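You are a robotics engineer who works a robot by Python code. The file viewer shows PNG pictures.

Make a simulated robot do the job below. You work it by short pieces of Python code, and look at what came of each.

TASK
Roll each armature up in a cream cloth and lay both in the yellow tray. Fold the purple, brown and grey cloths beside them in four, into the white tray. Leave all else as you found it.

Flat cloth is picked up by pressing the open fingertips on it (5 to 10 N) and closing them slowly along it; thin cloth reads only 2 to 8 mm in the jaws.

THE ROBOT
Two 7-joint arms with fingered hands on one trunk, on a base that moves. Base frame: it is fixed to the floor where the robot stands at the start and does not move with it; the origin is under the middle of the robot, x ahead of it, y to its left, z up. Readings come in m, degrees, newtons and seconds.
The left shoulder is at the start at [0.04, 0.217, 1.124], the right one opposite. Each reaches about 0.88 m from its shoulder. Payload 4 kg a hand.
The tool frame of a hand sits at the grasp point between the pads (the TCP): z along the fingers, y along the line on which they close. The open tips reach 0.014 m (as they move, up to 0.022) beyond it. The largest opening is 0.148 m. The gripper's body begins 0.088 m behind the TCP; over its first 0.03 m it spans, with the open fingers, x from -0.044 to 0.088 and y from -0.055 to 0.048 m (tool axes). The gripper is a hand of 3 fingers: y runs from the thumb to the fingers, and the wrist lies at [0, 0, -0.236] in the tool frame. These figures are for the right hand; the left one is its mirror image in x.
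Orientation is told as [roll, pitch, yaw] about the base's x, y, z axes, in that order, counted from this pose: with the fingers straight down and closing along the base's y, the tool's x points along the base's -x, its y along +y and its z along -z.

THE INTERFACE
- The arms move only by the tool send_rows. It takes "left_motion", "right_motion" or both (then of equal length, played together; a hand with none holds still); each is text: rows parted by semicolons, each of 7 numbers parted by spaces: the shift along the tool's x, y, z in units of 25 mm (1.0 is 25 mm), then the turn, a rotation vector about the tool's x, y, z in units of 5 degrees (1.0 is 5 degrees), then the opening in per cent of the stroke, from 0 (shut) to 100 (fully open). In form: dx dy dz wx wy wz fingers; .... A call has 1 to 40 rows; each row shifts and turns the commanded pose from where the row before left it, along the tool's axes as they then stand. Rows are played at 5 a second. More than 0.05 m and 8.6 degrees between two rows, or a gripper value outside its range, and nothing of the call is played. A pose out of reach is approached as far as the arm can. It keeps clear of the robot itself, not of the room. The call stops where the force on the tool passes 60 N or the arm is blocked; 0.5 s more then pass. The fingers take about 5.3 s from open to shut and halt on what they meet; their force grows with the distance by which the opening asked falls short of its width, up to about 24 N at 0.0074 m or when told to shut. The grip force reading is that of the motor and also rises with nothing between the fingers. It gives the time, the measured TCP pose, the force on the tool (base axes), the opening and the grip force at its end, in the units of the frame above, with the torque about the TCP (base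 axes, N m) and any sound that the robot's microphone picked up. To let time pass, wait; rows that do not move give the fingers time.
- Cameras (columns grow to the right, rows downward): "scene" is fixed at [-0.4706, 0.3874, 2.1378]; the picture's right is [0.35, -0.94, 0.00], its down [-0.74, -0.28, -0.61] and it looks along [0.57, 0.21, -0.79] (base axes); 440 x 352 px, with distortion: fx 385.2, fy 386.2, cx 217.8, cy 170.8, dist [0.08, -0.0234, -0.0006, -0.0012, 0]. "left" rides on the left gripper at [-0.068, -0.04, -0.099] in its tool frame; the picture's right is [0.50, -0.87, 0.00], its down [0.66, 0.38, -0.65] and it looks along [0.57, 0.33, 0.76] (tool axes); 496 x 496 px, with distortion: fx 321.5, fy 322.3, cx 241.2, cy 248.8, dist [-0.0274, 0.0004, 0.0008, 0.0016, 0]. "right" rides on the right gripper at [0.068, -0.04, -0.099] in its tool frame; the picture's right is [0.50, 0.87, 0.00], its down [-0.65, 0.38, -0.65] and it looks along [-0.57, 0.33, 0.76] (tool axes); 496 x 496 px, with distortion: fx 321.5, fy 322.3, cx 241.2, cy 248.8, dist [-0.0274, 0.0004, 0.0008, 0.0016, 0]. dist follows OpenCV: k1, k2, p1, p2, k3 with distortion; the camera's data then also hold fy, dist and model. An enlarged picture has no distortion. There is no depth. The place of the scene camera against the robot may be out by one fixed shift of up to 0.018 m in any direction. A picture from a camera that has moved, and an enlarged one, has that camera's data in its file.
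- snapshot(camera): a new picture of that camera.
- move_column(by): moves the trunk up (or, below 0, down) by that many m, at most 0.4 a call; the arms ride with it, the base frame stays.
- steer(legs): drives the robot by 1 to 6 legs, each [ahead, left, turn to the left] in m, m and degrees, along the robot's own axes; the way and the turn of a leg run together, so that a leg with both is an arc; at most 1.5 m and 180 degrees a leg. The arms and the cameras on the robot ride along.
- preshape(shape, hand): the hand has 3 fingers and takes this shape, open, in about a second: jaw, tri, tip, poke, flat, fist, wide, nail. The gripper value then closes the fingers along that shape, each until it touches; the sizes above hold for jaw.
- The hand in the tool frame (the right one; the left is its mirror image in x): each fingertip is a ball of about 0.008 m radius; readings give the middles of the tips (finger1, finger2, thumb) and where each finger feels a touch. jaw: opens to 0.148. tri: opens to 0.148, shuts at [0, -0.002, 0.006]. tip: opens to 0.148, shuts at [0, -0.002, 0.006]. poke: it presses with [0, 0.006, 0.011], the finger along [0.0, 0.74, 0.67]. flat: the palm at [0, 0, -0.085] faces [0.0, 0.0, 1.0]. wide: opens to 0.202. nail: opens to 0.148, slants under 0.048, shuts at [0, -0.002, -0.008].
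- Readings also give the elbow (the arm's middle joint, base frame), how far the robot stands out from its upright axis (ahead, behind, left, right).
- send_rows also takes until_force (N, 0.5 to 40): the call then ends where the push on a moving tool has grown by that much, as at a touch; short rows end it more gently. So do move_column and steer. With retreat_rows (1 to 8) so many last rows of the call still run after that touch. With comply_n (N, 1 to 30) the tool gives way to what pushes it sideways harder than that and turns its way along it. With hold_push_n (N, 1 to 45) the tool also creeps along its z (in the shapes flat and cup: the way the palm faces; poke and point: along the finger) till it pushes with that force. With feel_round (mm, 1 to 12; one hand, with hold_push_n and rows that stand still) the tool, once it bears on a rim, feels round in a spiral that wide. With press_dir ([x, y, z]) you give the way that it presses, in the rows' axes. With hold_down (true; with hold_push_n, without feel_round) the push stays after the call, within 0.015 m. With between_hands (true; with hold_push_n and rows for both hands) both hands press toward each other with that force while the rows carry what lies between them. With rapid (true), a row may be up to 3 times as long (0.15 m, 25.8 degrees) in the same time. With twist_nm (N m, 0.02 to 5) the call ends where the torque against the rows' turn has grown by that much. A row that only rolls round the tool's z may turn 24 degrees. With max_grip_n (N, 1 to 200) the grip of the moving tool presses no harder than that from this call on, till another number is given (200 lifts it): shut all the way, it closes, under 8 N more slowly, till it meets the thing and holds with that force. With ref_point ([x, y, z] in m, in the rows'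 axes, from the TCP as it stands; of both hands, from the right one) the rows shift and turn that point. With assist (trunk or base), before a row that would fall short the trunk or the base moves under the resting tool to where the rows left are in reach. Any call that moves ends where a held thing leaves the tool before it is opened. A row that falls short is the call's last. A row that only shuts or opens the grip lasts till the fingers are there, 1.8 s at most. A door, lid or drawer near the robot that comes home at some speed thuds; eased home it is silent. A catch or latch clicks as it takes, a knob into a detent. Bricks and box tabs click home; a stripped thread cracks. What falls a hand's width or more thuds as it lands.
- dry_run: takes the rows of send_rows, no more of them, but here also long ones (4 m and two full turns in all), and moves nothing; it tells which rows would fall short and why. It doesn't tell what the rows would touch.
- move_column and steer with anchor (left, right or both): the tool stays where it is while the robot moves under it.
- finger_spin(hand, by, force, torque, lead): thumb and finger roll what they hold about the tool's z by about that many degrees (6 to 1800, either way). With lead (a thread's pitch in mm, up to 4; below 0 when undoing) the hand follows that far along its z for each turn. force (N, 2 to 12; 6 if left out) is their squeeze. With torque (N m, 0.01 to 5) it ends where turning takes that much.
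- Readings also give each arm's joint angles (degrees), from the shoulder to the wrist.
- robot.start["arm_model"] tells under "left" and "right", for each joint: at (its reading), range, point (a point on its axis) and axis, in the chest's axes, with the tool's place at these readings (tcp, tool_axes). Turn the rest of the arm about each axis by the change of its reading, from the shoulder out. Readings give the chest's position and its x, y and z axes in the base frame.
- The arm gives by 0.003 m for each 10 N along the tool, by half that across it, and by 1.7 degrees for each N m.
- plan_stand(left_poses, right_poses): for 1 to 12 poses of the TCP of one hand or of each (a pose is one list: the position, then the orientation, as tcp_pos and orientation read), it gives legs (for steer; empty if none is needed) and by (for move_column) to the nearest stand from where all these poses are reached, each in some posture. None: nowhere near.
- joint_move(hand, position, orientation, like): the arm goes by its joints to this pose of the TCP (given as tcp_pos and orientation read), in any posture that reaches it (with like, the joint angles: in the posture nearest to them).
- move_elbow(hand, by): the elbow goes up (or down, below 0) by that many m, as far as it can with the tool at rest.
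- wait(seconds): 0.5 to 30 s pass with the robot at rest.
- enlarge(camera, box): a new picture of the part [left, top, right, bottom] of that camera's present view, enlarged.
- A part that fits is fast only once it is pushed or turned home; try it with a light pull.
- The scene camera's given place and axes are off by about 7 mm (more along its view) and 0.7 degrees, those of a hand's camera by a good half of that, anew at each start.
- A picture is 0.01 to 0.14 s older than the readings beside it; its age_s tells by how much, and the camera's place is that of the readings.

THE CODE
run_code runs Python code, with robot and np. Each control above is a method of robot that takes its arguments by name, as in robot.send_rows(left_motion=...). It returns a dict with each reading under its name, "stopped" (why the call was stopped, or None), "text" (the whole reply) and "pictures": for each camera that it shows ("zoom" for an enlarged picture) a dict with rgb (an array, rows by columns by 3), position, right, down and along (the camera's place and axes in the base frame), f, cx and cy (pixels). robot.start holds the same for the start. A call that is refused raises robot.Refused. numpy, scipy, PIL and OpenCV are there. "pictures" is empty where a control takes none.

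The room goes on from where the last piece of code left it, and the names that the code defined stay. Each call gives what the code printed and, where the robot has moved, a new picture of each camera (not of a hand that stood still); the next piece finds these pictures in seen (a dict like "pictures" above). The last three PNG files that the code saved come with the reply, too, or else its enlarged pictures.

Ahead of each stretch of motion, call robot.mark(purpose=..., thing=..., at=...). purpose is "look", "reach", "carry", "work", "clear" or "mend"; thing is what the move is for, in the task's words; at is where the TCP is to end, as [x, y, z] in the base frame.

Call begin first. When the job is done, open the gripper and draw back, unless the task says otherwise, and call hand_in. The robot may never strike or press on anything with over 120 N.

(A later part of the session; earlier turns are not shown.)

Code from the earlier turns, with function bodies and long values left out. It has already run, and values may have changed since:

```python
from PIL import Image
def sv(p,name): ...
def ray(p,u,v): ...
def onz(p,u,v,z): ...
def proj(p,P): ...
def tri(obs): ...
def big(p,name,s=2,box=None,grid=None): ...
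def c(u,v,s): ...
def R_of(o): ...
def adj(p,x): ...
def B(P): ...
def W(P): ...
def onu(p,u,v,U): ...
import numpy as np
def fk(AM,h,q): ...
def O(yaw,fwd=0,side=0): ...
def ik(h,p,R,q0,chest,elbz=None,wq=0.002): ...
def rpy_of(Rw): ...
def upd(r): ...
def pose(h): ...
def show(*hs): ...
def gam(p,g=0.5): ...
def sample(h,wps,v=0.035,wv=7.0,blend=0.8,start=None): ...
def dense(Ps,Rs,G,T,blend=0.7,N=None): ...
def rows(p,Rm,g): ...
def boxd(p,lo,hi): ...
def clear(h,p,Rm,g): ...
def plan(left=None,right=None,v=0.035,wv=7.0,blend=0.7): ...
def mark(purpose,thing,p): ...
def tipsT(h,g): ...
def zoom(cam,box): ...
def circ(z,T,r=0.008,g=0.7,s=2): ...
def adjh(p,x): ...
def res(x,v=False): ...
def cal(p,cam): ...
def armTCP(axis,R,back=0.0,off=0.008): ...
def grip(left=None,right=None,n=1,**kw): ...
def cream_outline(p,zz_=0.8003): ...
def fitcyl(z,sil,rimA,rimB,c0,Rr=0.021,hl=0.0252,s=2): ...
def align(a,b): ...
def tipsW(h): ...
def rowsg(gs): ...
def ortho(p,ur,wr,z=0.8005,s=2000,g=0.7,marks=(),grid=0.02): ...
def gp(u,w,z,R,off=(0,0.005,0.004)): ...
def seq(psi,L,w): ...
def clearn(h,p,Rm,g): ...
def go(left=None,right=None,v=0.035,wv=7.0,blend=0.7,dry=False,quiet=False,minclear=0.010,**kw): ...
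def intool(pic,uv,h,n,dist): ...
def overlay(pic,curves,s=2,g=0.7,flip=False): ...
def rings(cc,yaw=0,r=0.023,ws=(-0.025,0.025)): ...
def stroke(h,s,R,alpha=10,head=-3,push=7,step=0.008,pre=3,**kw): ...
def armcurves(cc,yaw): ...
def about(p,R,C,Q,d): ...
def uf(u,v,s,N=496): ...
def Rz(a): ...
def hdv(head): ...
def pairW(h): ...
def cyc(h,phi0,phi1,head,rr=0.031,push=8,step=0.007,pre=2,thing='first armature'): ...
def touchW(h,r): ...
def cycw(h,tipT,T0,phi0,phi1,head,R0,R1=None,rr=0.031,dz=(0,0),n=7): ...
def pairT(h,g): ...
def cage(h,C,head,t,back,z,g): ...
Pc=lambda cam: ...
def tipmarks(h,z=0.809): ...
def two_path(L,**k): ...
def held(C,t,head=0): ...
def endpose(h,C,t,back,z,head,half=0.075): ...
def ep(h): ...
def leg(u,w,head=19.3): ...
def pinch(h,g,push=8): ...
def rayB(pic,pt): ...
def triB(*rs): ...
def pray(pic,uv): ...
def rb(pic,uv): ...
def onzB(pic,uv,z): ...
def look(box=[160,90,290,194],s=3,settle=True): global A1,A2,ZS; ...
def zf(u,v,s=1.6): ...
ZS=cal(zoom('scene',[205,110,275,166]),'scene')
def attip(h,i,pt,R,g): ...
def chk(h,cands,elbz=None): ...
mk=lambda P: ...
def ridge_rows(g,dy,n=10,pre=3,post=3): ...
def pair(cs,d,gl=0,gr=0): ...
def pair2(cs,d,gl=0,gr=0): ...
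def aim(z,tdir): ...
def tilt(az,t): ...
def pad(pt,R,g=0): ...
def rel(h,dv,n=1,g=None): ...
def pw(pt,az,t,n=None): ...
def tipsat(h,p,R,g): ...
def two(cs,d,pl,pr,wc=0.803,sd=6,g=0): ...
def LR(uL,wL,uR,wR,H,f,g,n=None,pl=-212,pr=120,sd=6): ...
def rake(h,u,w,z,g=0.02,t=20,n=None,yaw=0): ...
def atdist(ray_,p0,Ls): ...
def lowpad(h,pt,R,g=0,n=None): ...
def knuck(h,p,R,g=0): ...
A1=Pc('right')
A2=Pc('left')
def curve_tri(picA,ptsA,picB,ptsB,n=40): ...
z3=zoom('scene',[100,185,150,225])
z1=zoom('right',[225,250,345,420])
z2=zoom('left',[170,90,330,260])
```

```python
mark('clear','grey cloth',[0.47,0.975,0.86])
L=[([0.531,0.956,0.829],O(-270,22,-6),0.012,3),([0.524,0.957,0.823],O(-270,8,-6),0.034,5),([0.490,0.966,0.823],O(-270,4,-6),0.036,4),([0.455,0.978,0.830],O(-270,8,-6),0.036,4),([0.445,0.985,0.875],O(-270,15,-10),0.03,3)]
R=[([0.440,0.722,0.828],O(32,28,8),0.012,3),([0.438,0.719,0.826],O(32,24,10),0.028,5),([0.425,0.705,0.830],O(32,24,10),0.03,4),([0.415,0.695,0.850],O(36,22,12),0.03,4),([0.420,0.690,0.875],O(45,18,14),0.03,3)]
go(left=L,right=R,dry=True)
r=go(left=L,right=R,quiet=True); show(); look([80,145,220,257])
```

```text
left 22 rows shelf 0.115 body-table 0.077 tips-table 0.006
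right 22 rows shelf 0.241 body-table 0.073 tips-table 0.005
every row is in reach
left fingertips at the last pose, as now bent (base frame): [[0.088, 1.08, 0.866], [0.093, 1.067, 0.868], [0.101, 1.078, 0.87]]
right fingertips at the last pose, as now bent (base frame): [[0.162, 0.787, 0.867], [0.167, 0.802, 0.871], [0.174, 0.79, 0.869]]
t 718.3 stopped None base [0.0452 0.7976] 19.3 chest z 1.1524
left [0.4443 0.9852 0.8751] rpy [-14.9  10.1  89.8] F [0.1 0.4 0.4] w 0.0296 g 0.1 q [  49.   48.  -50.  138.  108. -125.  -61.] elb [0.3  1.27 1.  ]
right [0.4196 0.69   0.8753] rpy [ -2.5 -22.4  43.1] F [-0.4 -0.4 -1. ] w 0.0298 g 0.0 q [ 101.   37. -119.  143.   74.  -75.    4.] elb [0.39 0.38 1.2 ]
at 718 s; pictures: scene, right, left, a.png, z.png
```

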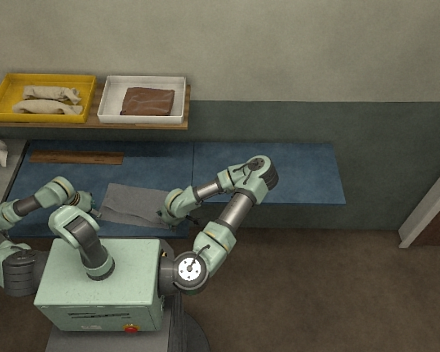

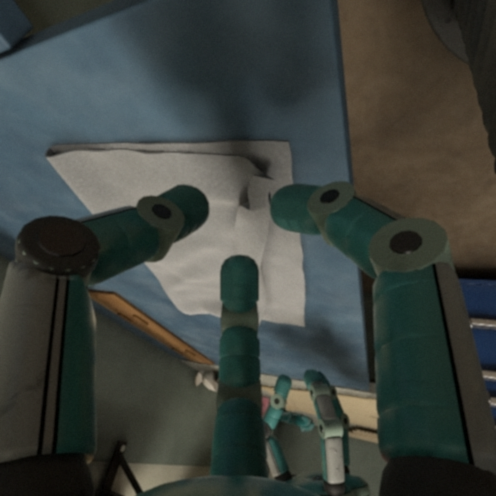

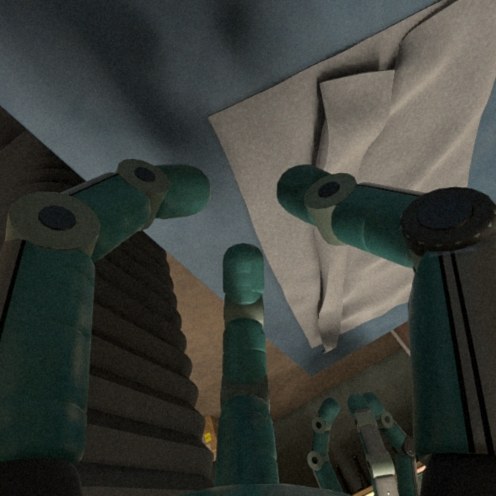

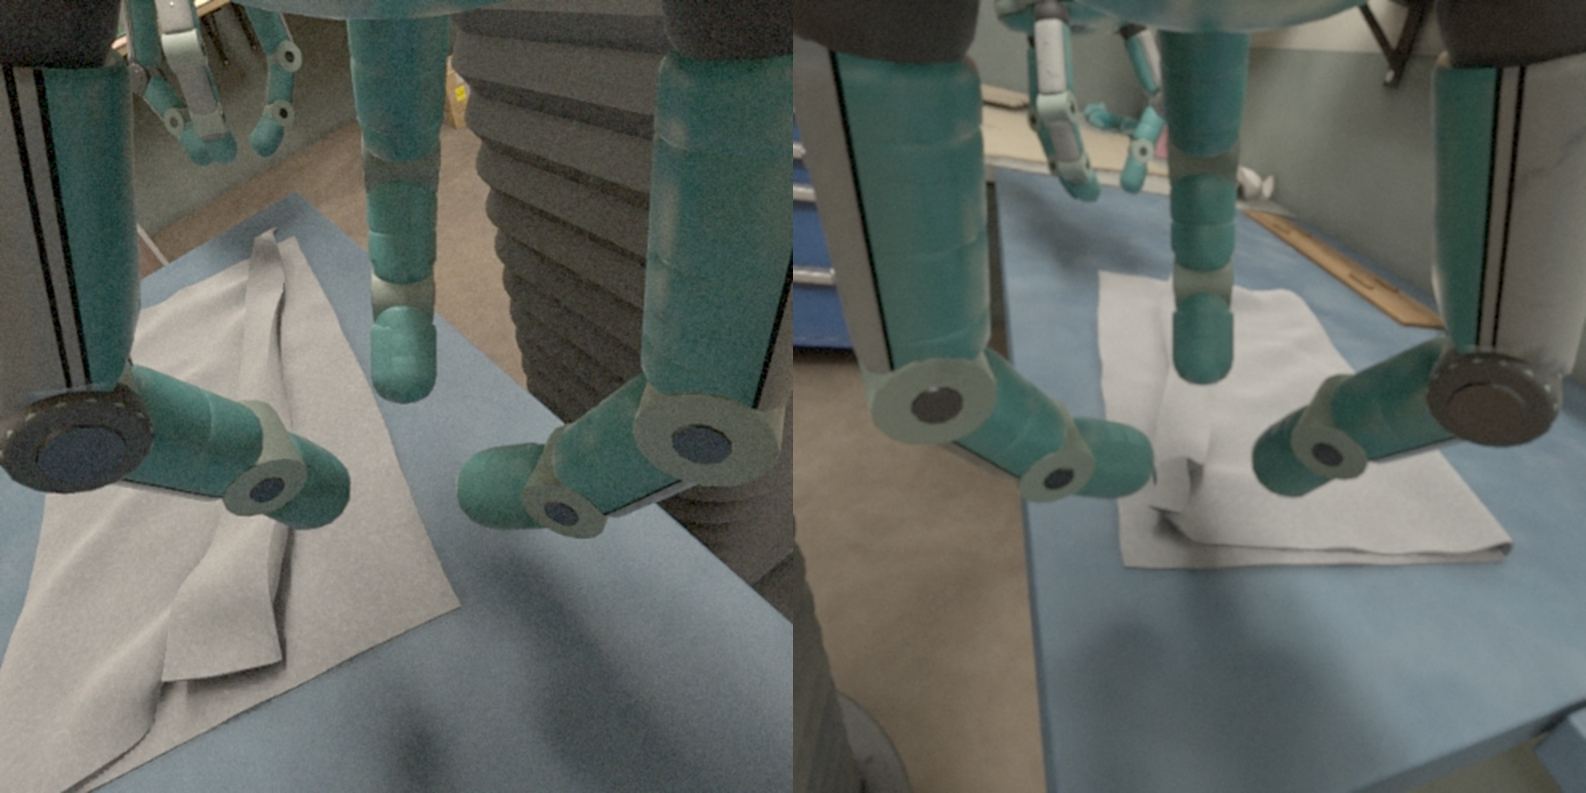

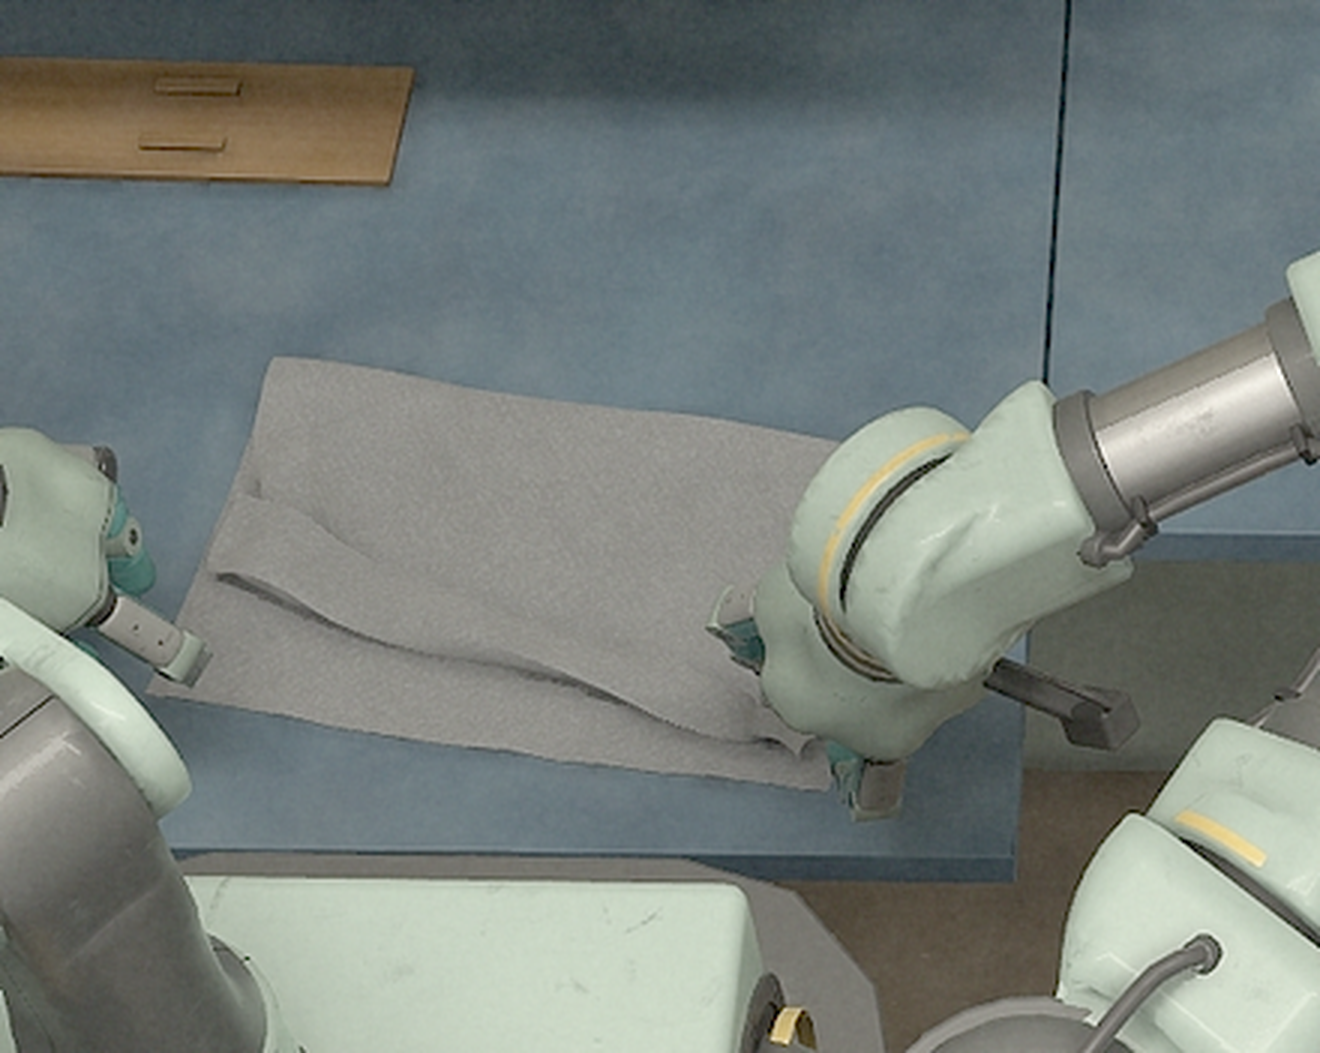

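```python
z1=zoom('left',[290,30,430,170]); z2=zoom('right',[200,130,310,240])
Image.fromarray(np.hstack([overlay(z1,[],1.7,0.6,True),overlay(z2,[],1.7,0.7,True)])).save('a.png')
o1=ortho(A2,(0.39,0.66),(0.66,1.02),0.806,2400,0.6); o2=ortho(ZS,(0.39,0.66),(0.66,1.02),0.806,2400,0.6); o3=ortho(A1,(0.39,0.66),(0.66,1.02),0.806,2400,0.8)
Image.fromarray(np.hstack([o1,o3])).save('b.png'); Image.fromarray(o2).save('z.png')
```

```text
at 718 s; pictures: a.png, b.png, z.png
```

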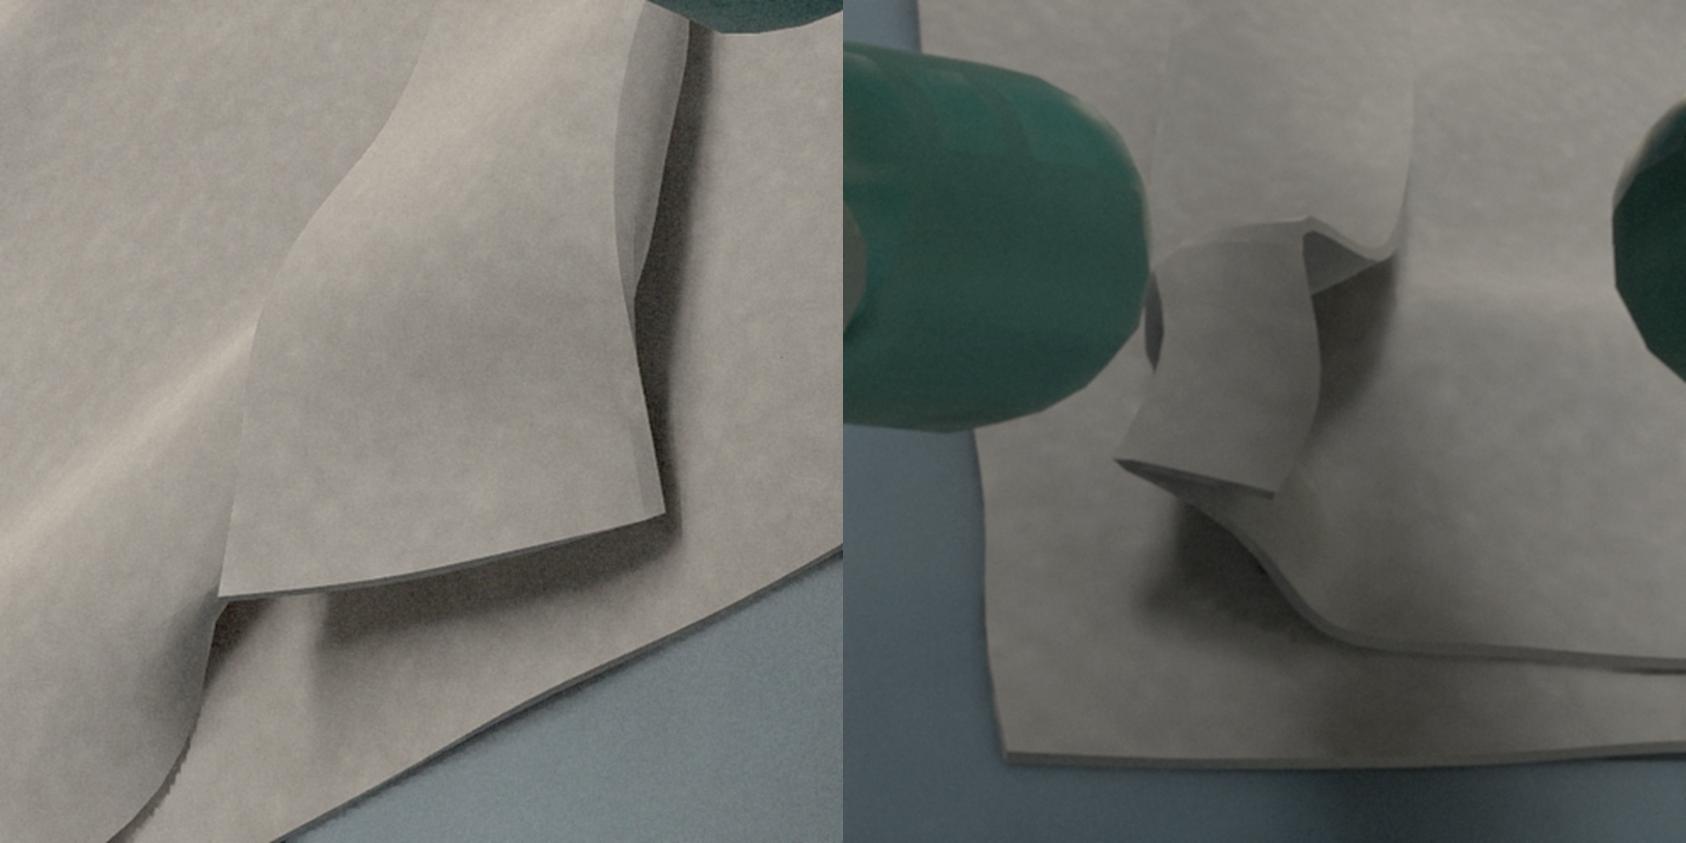

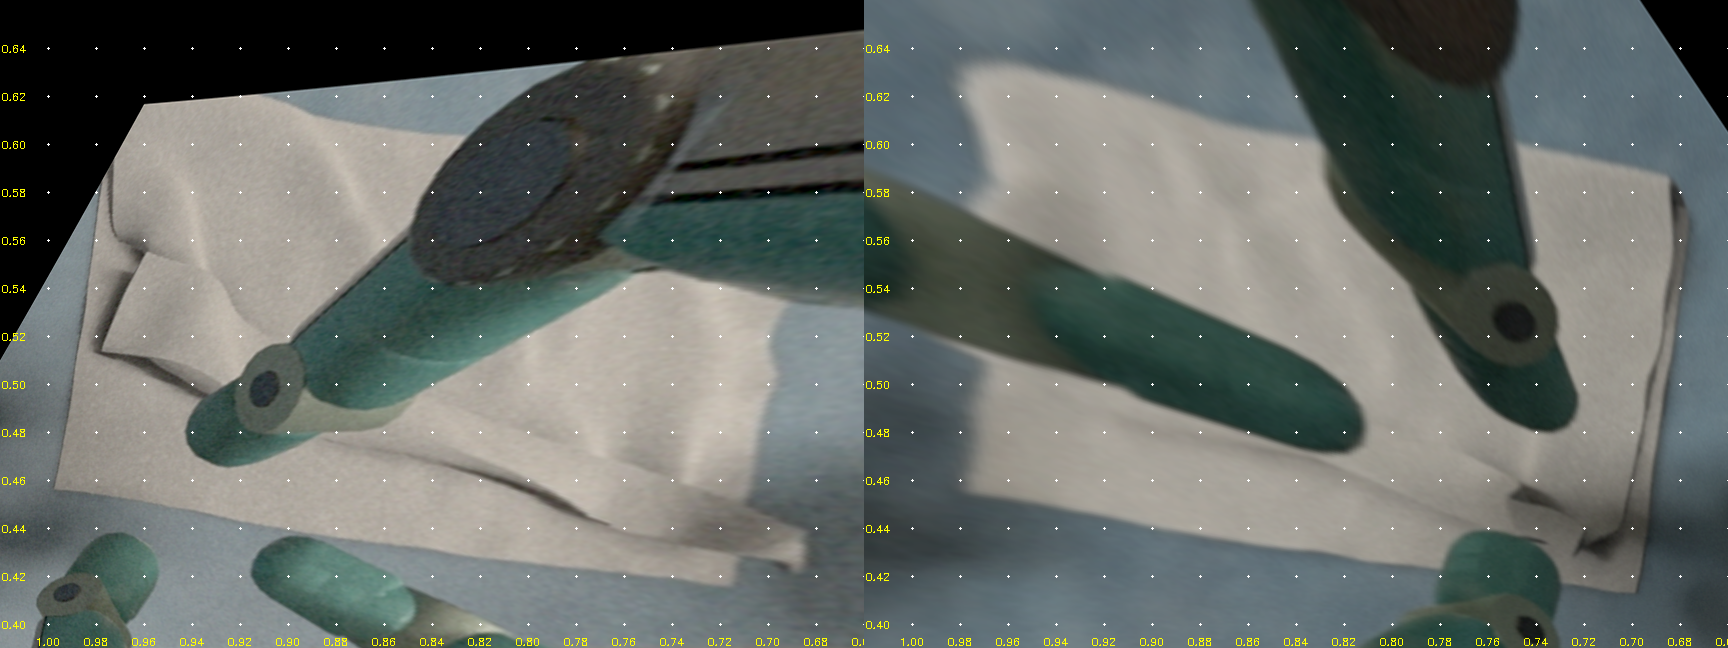

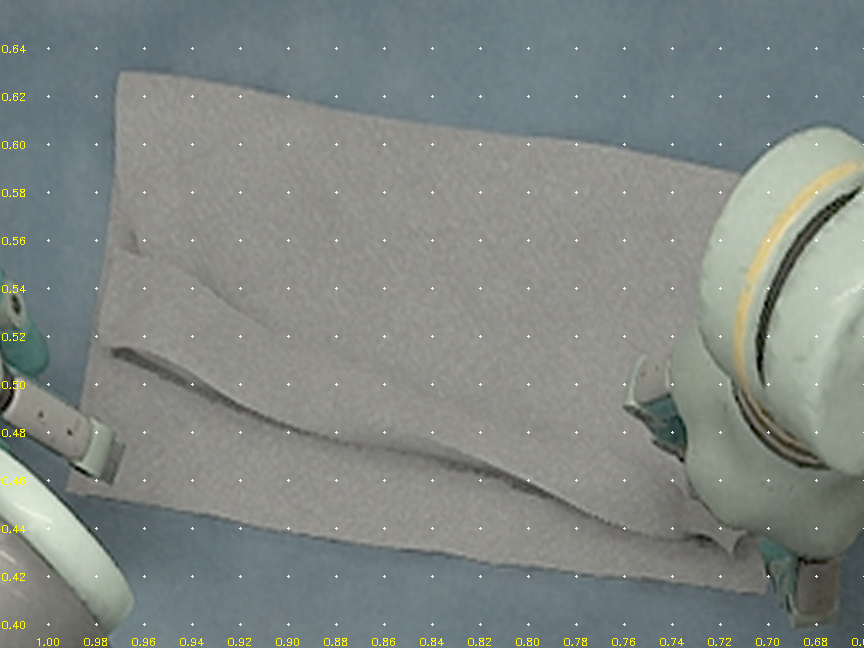

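```python
RL=Rz(-20)@O(-270,22,0); RL2=Rz(-10)@O(-270,22,0)
L=[lowpad('left',[0.52,0.965,0.855],RL,0.024,4),lowpad('left',[0.560,0.946,0.835],RL,0.024,3),lowpad('left',[0.563,0.945,0.816],RL,0.024,3)]
R=[rake('right',0.52,0.80,0.86,0.01,30,4),rake('right',0.596,0.886,0.832,0,33,4),rake('right',0.598,0.888,0.8135,0,33,2)]
go(left=L,right=R,dry=True)
mark('reach','grey cloth',L[-1][0])
r=go(left=L,right=R,quiet=True); print([r[k] for k in r if 'reach' in k])
r=go(right=[rake('right',0.598,0.888,0.8092,0,33,3)],quiet=True)
show(); print(tipsW('left').round(4),tipsW('right').round(4)); look([80,145,220,257])
```

```text
left 14 rows shelf 0.118 body-table 0.077 tips-table 0.008
right 14 rows shelf 0.047 body-table 0.045 tips-table 0.006
every row is in reach
left fingertips at the last pose, as now bent (base frame): [[0.218, 1.098, 0.816], [0.218, 1.058, 0.816], [0.25, 1.078, 0.829]]
right fingertips at the last pose, as now bent (base frame): [[0.254, 1.024, 0.81], [0.264, 1.057, 0.828], [0.291, 1.037, 0.809]]
[]
t 723.0 stopped None base [0.0452 0.7976] 19.3 chest z 1.1527
left [0.5703 0.9431 0.8253] rpy [-22.   -0.3  70.1] F [1.1 0.7 1. ] w 0.0241 g 0.1 q [  44.   30.  -45.  112.   86. -124. -102.] elb [0.33 1.18 0.93]
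right [0.5983 0.888  0.8167] rpy [ 17.9 -28.3  55.5] F [-0.1 -0.4  1.2] w 0.0 g 24.0 q [  81.   12. -101.   72.  120.  -54.  -84.] elb [0.44 0.54 1.09]
[[0.5698 0.9626 0.8165]
 [0.5576 0.9285 0.8156]
 [0.5896 0.9361 0.8272]] [[0.593  0.8888 0.8104]
 [0.5978 0.8955 0.8153]
 [0.6038 0.8888 0.8108]]
at 723 s; pictures: scene, right, left, a.png, z.png
```

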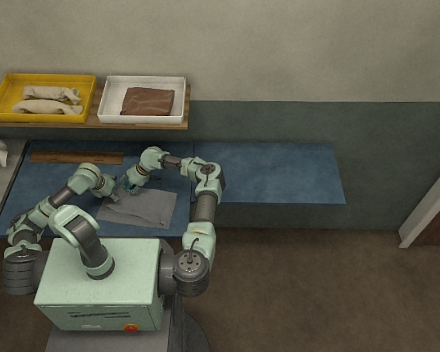

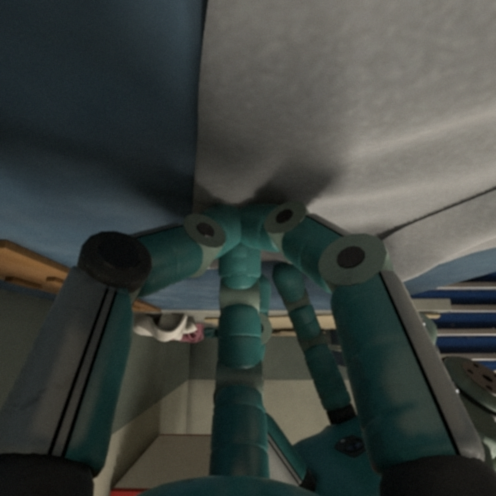

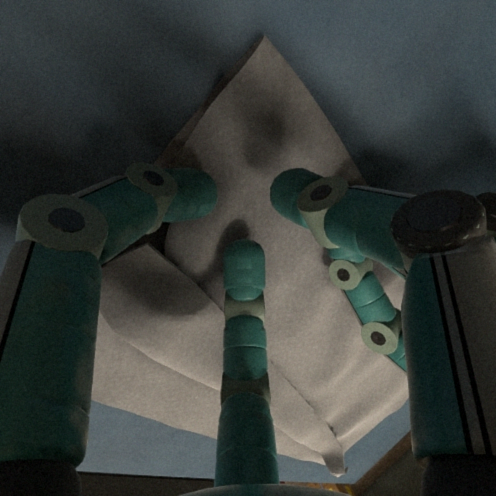

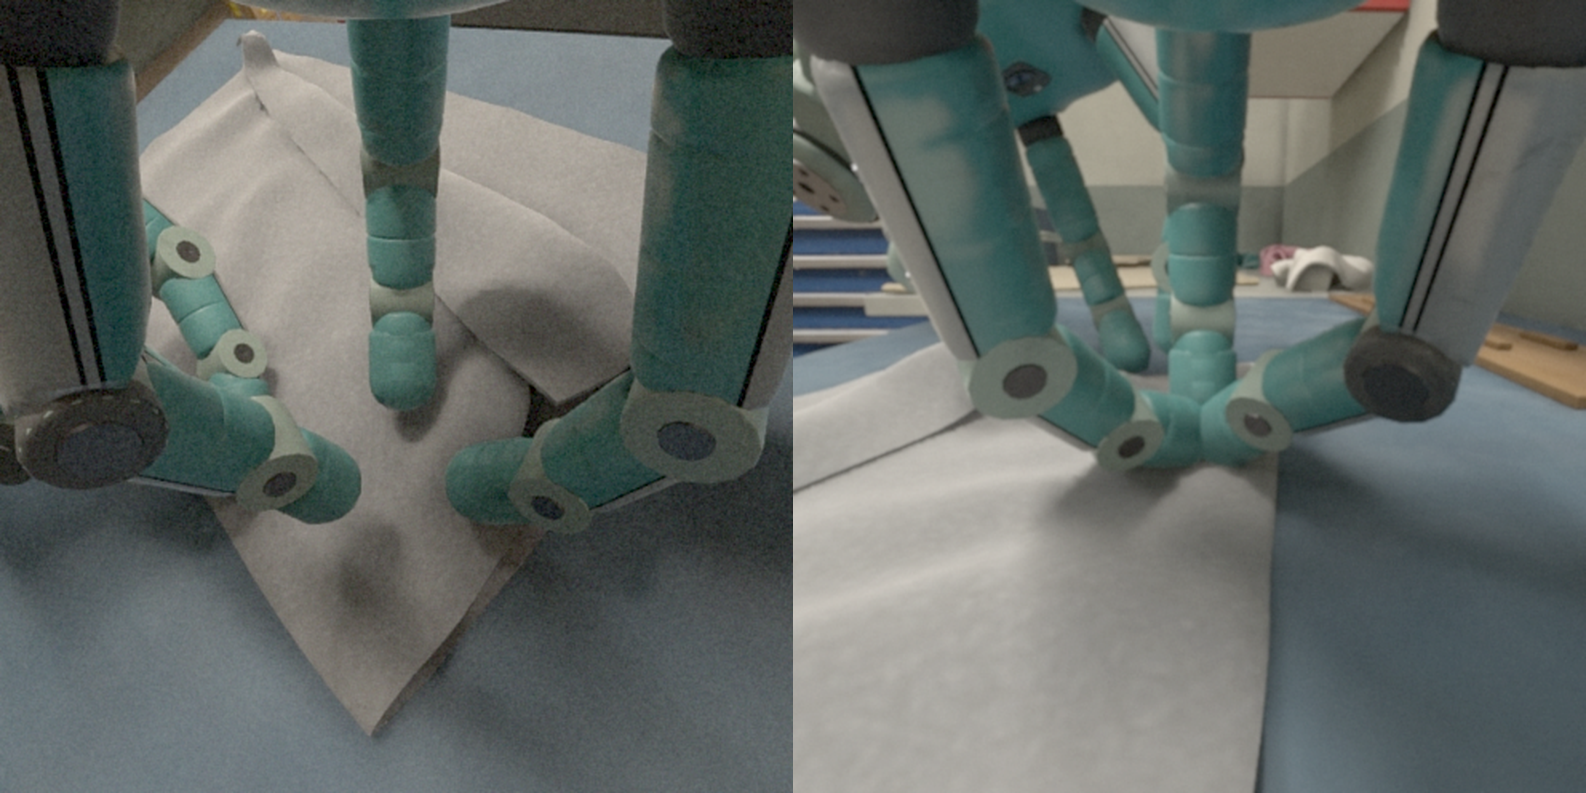

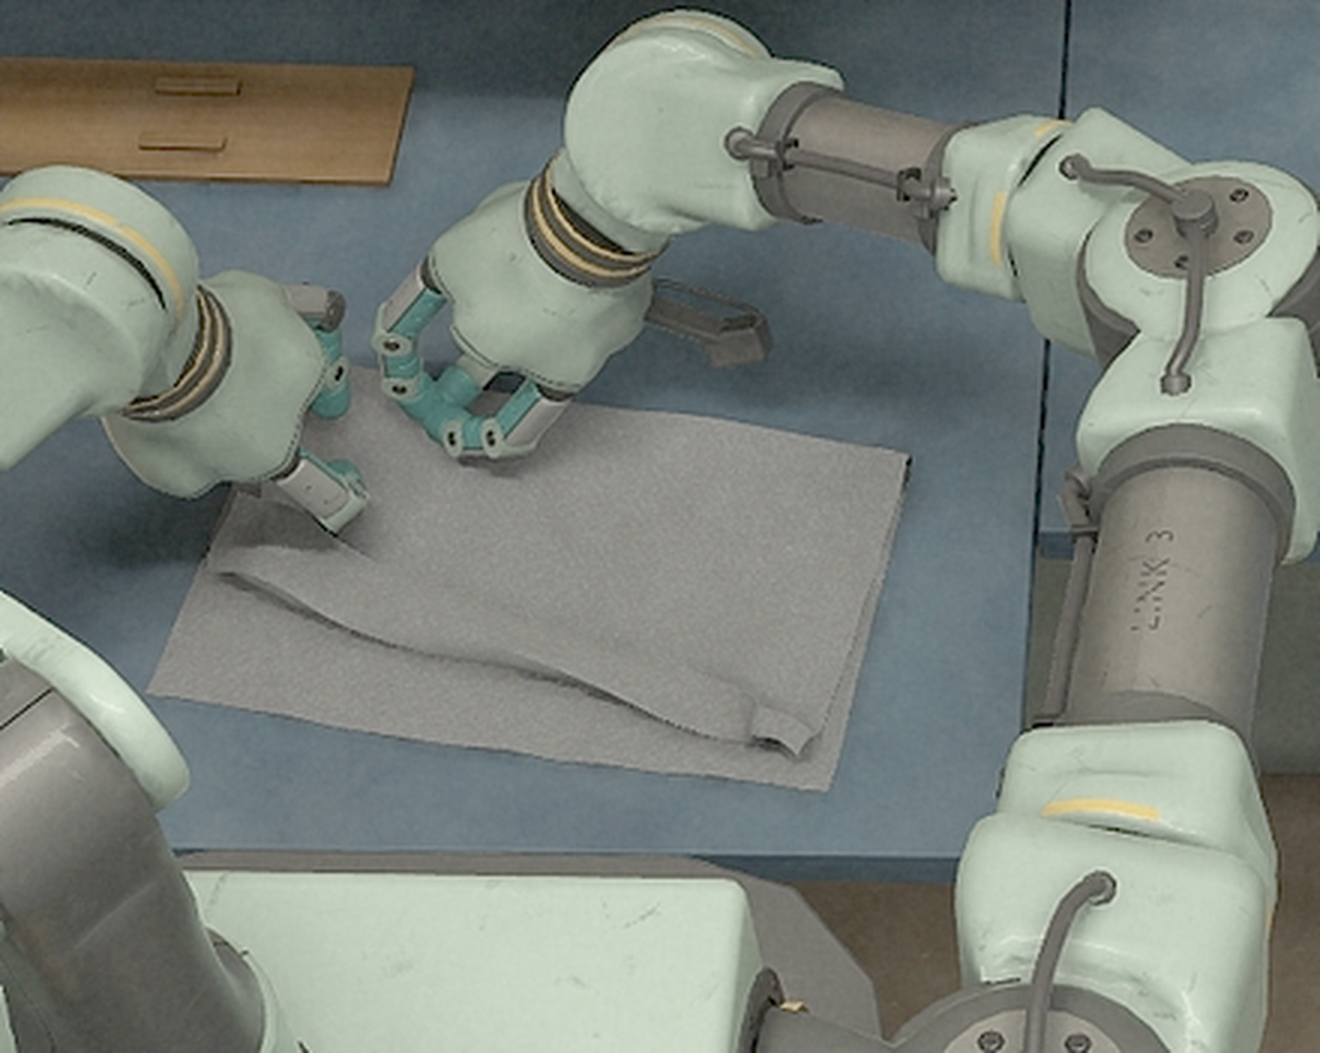

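```python
mark('work','grey cloth',[0.468,0.965,0.82])
r=go(right=[rake('right',0.598,0.888,0.8074,0,33,2)],left=[lowpad('left',[0.561,0.944,0.8120],RL,0.024,2)],quiet=True); show()
L=[lowpad('left',[0.548,0.946,0.8108],RL,0.024,2),lowpad('left',[0.505,0.955,0.8110],Rz(-15)@O(-270,22,0),0.024,5),lowpad('left',[0.468,0.962,0.8108],RL2,0.024,5)]
r=go(left=L,quiet=True); show(); print(tipsW('left').round(4)); look([80,145,220,257])
```

```text
t 724.3 stopped None base [0.0452 0.7976] 19.3 chest z 1.1527
left [0.5674 0.9416 0.8215] rpy [-22.2   0.2  70.1] F [1.7 0.5 1.3] w 0.0241 g 0.0 q [  43.   30.  -45.  113.   85. -123. -103.] elb [0.32 1.18 0.93]
right [0.5985 0.8878 0.8163] rpy [ 17.9 -28.4  55.5] F [0.9 0.  5.1] w 0.0 g 23.9 q [  81.   12. -101.   72.  120.  -54.  -84.] elb [0.44 0.54 1.09]
t 727.8 stopped None base [0.0452 0.7976] 19.3 chest z 1.1527
left [0.4748 0.9611 0.82  ] rpy [-22.1  -0.1  79.7] F [2.5 0.7 1. ] w 0.0243 g 0.1 q [  41.   38.  -53.  133.   90. -132.  -73.] elb [0.3  1.22 0.94]
right [0.5982 0.8878 0.8162] rpy [ 17.9 -28.4  55.5] F [ 0.4 -0.4  5.6] w 0.0 g 24.0 q [  82.   12. -102.   72.  121.  -53.  -85.] elb [0.44 0.54 1.09]
[[0.4711 0.9802 0.8111]
 [0.4656 0.9446 0.8111]
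 [0.4951 0.9574 0.822 ]]
at 728 s; pictures: scene, left, a.png, z.png
```

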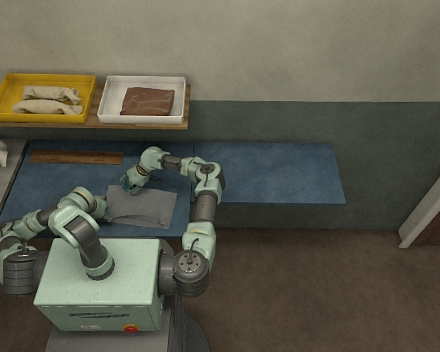

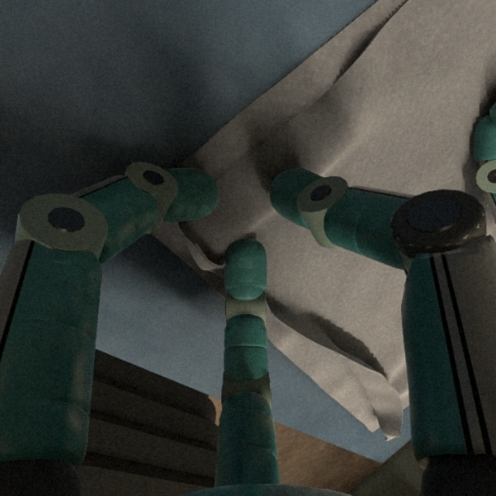

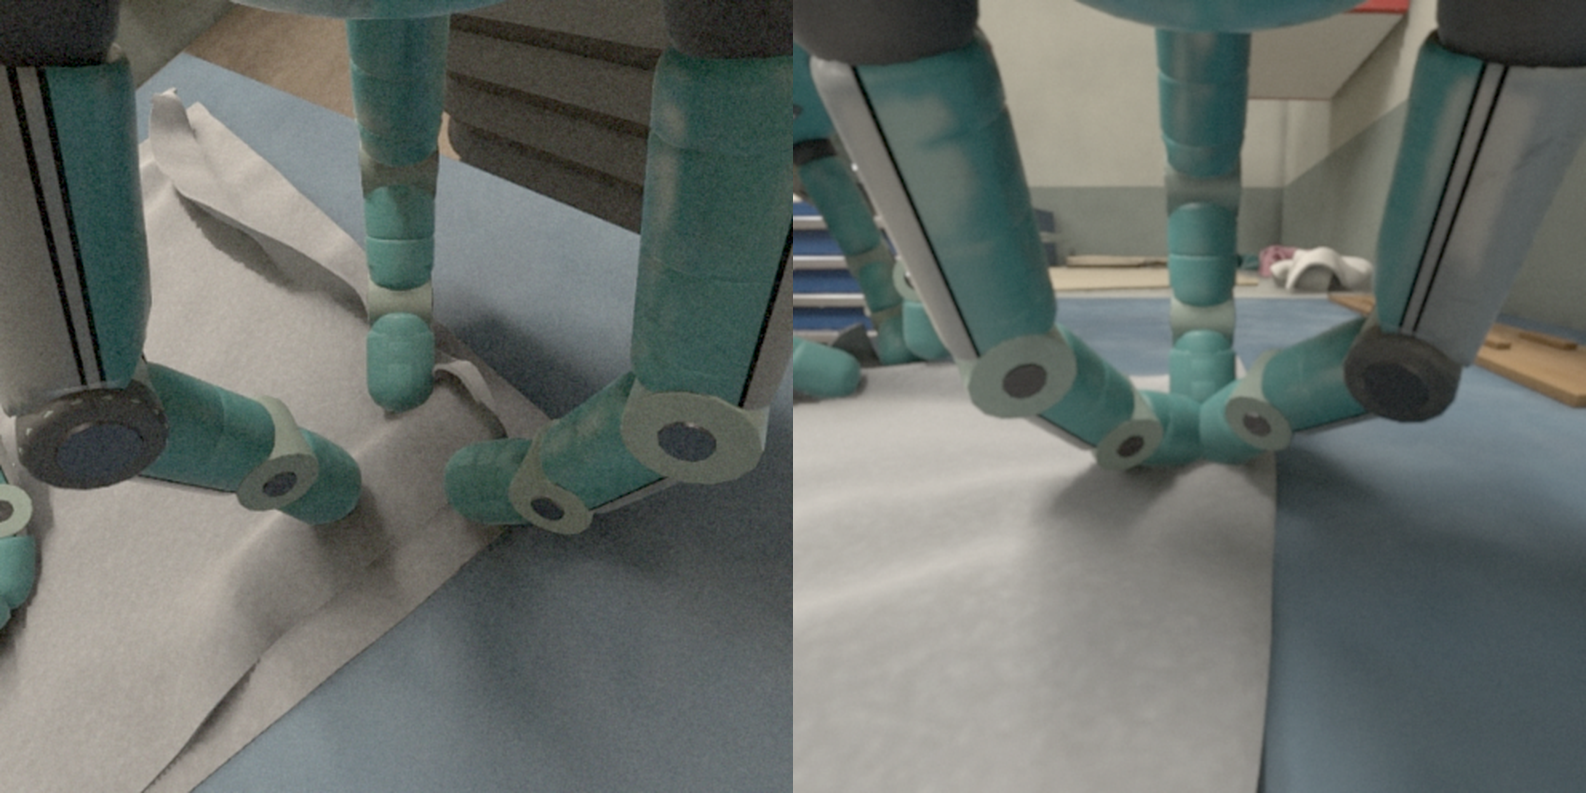

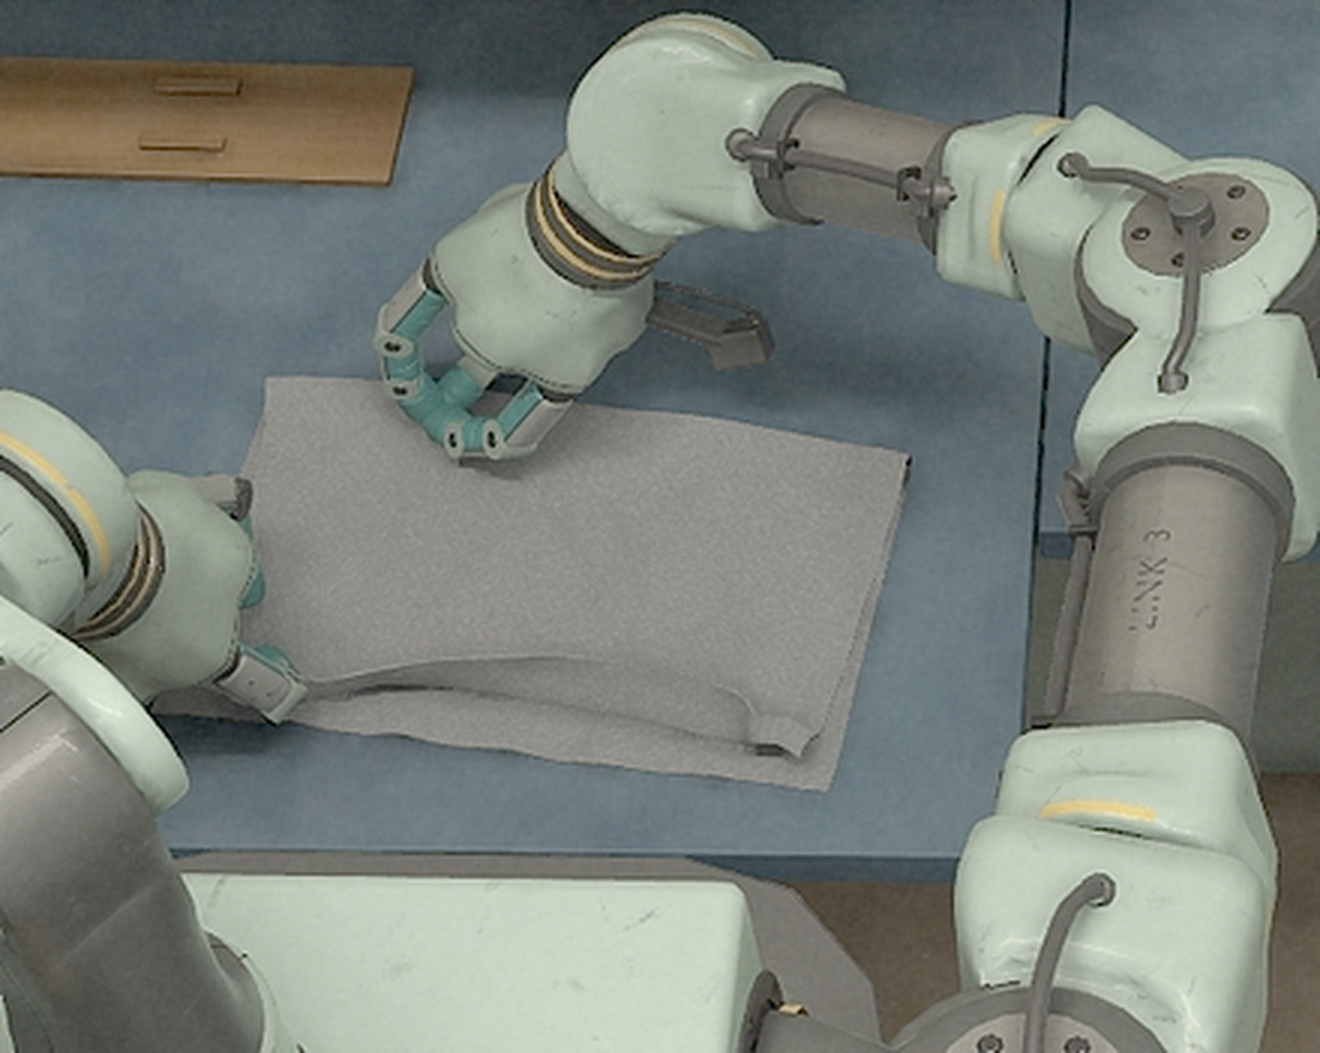

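```python
o1=ortho(A2,(0.39,0.66),(0.66,1.02),0.804,2400,0.6); o2=ortho(ZS,(0.39,0.66),(0.66,1.02),0.804,2400,0.6)
Image.fromarray(np.hstack([o1,o2])).save('b.png')
z1=zoom('left',[140,100,340,300]); Image.fromarray(overlay(z1,[],2,0.6,True)).save('a.png')
```

```text
at 728 s; pictures: b.png, a.png
```

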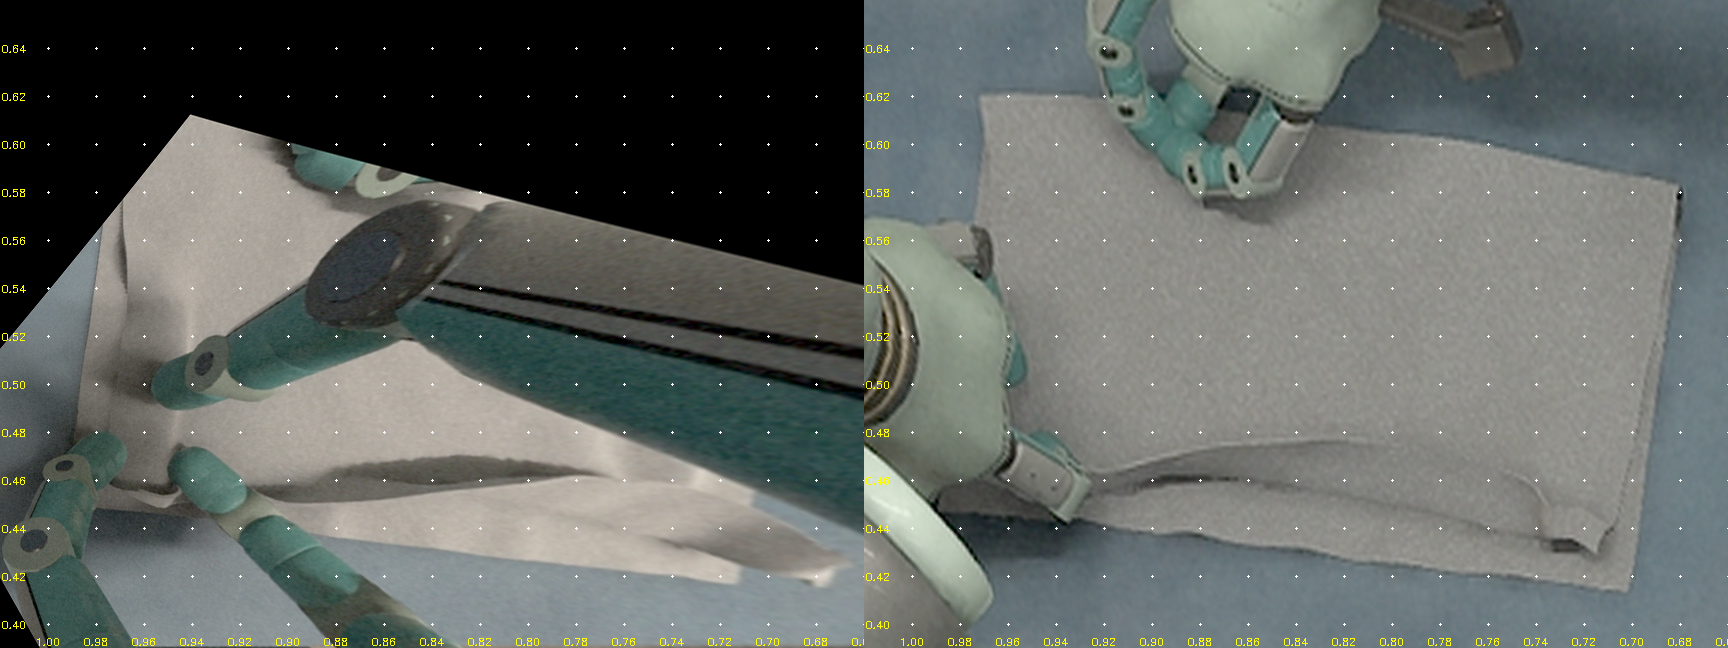

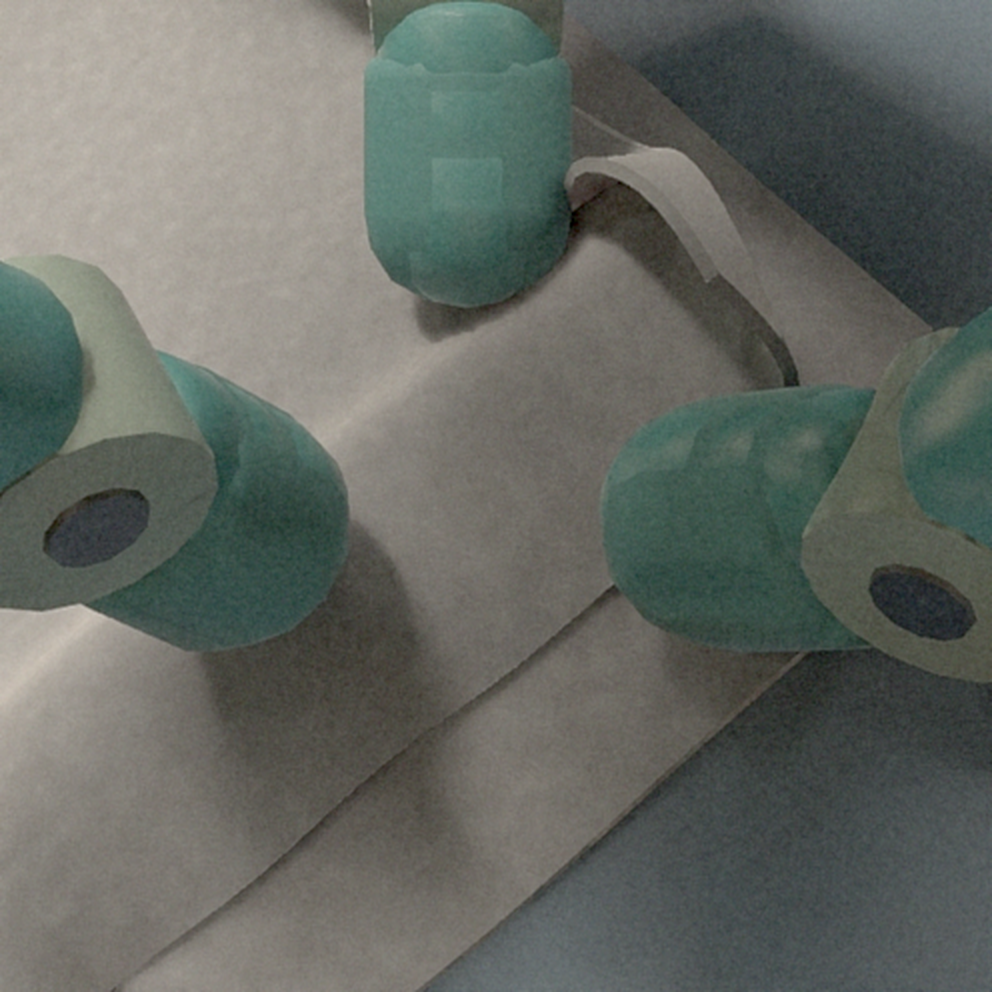

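```python
mark('work','grey cloth',[0.457,0.965,0.82])
r=go(left=[lowpad('left',[0.449,0.965,0.8106],RL2,0.024,3)],quiet=True); show()
L=[lowpad('left',[0.450,0.965,0.8088],RL2,0.024,2),lowpad('left',[0.450,0.965,0.8088],RL2,0.024,6)]
R=[rake('right',0.595,0.883,0.826,0.004,33,2),rake('right',0.53,0.872,0.830,0.02,28,3,-4),rake('right',0.497,0.872,0.815,0.02,26,3,-8)]
go(left=L,right=R,dry=True)
mark('reach','grey cloth',R[-1][0])
r=go(left=L,right=R,quiet=True); print([r[k] for k in r if 'reach' in k]); show(); print(tipsW('left').round(4),tipsW('right').round(4)); look([80,145,220,257])
```

```text
t 729.6 stopped None base [0.0452 0.7976] 19.3 chest z 1.153
left [0.4565 0.9637 0.8201] rpy [-21.6   0.   80.1] F [2.7 1.  2. ] w 0.0245 g 0.0 q [  40.   39.  -54.  136.   91. -135.  -69.] elb [0.29 1.22 0.94]
right [0.5982 0.8878 0.8162] rpy [ 17.9 -28.4  55.5] F [-0.1 -0.5  5.4] w 0.0 g 23.8 q [  82.   12. -102.   72.  121.  -53.  -85.] elb [0.44 0.54 1.09]
left 11 rows shelf 0.230 body-table 0.070 tips-table 0.001
right 11 rows shelf 0.054 body-table 0.040 tips-table 0.001
every row is in reach
left fingertips at the last pose, as now bent (base frame): [[0.103, 1.077, 0.809], [0.109, 1.042, 0.809], [0.133, 1.064, 0.82]]
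right fingertips at the last pose, as now bent (base frame): [[0.175, 0.992, 0.816], [0.179, 1.0, 0.821], [0.184, 0.993, 0.817]]
[]
t 732.5 stopped None base [0.0452 0.7976] 19.3 chest z 1.1525
left [0.4567 0.9636 0.8196] rpy [-22.    0.1  80.1] F [1.9 0.8 4. ] w 0.0247 g 0.1 q [  40.   39.  -53.  136.   91. -134.  -69.] elb [0.29 1.23 0.93]
right [0.4974 0.8774 0.8235] rpy [ 13.9 -22.1  49.4] F [-0.1 -1.1  0.5] w 0.0188 g 0.1 q [  94.   13. -117.  102.   95.  -44.  -39.] elb [0.45 0.53 1.16]
[[0.4517 0.9807 0.8103]
 [0.4468 0.9483 0.8097]
 [0.4769 0.9601 0.8215]] [[0.4815 0.8737 0.8138]
 [0.4994 0.8958 0.8254]
 [0.5125 0.8703 0.814 ]]
at 733 s; pictures: scene, right, left, a.png, z.png
```

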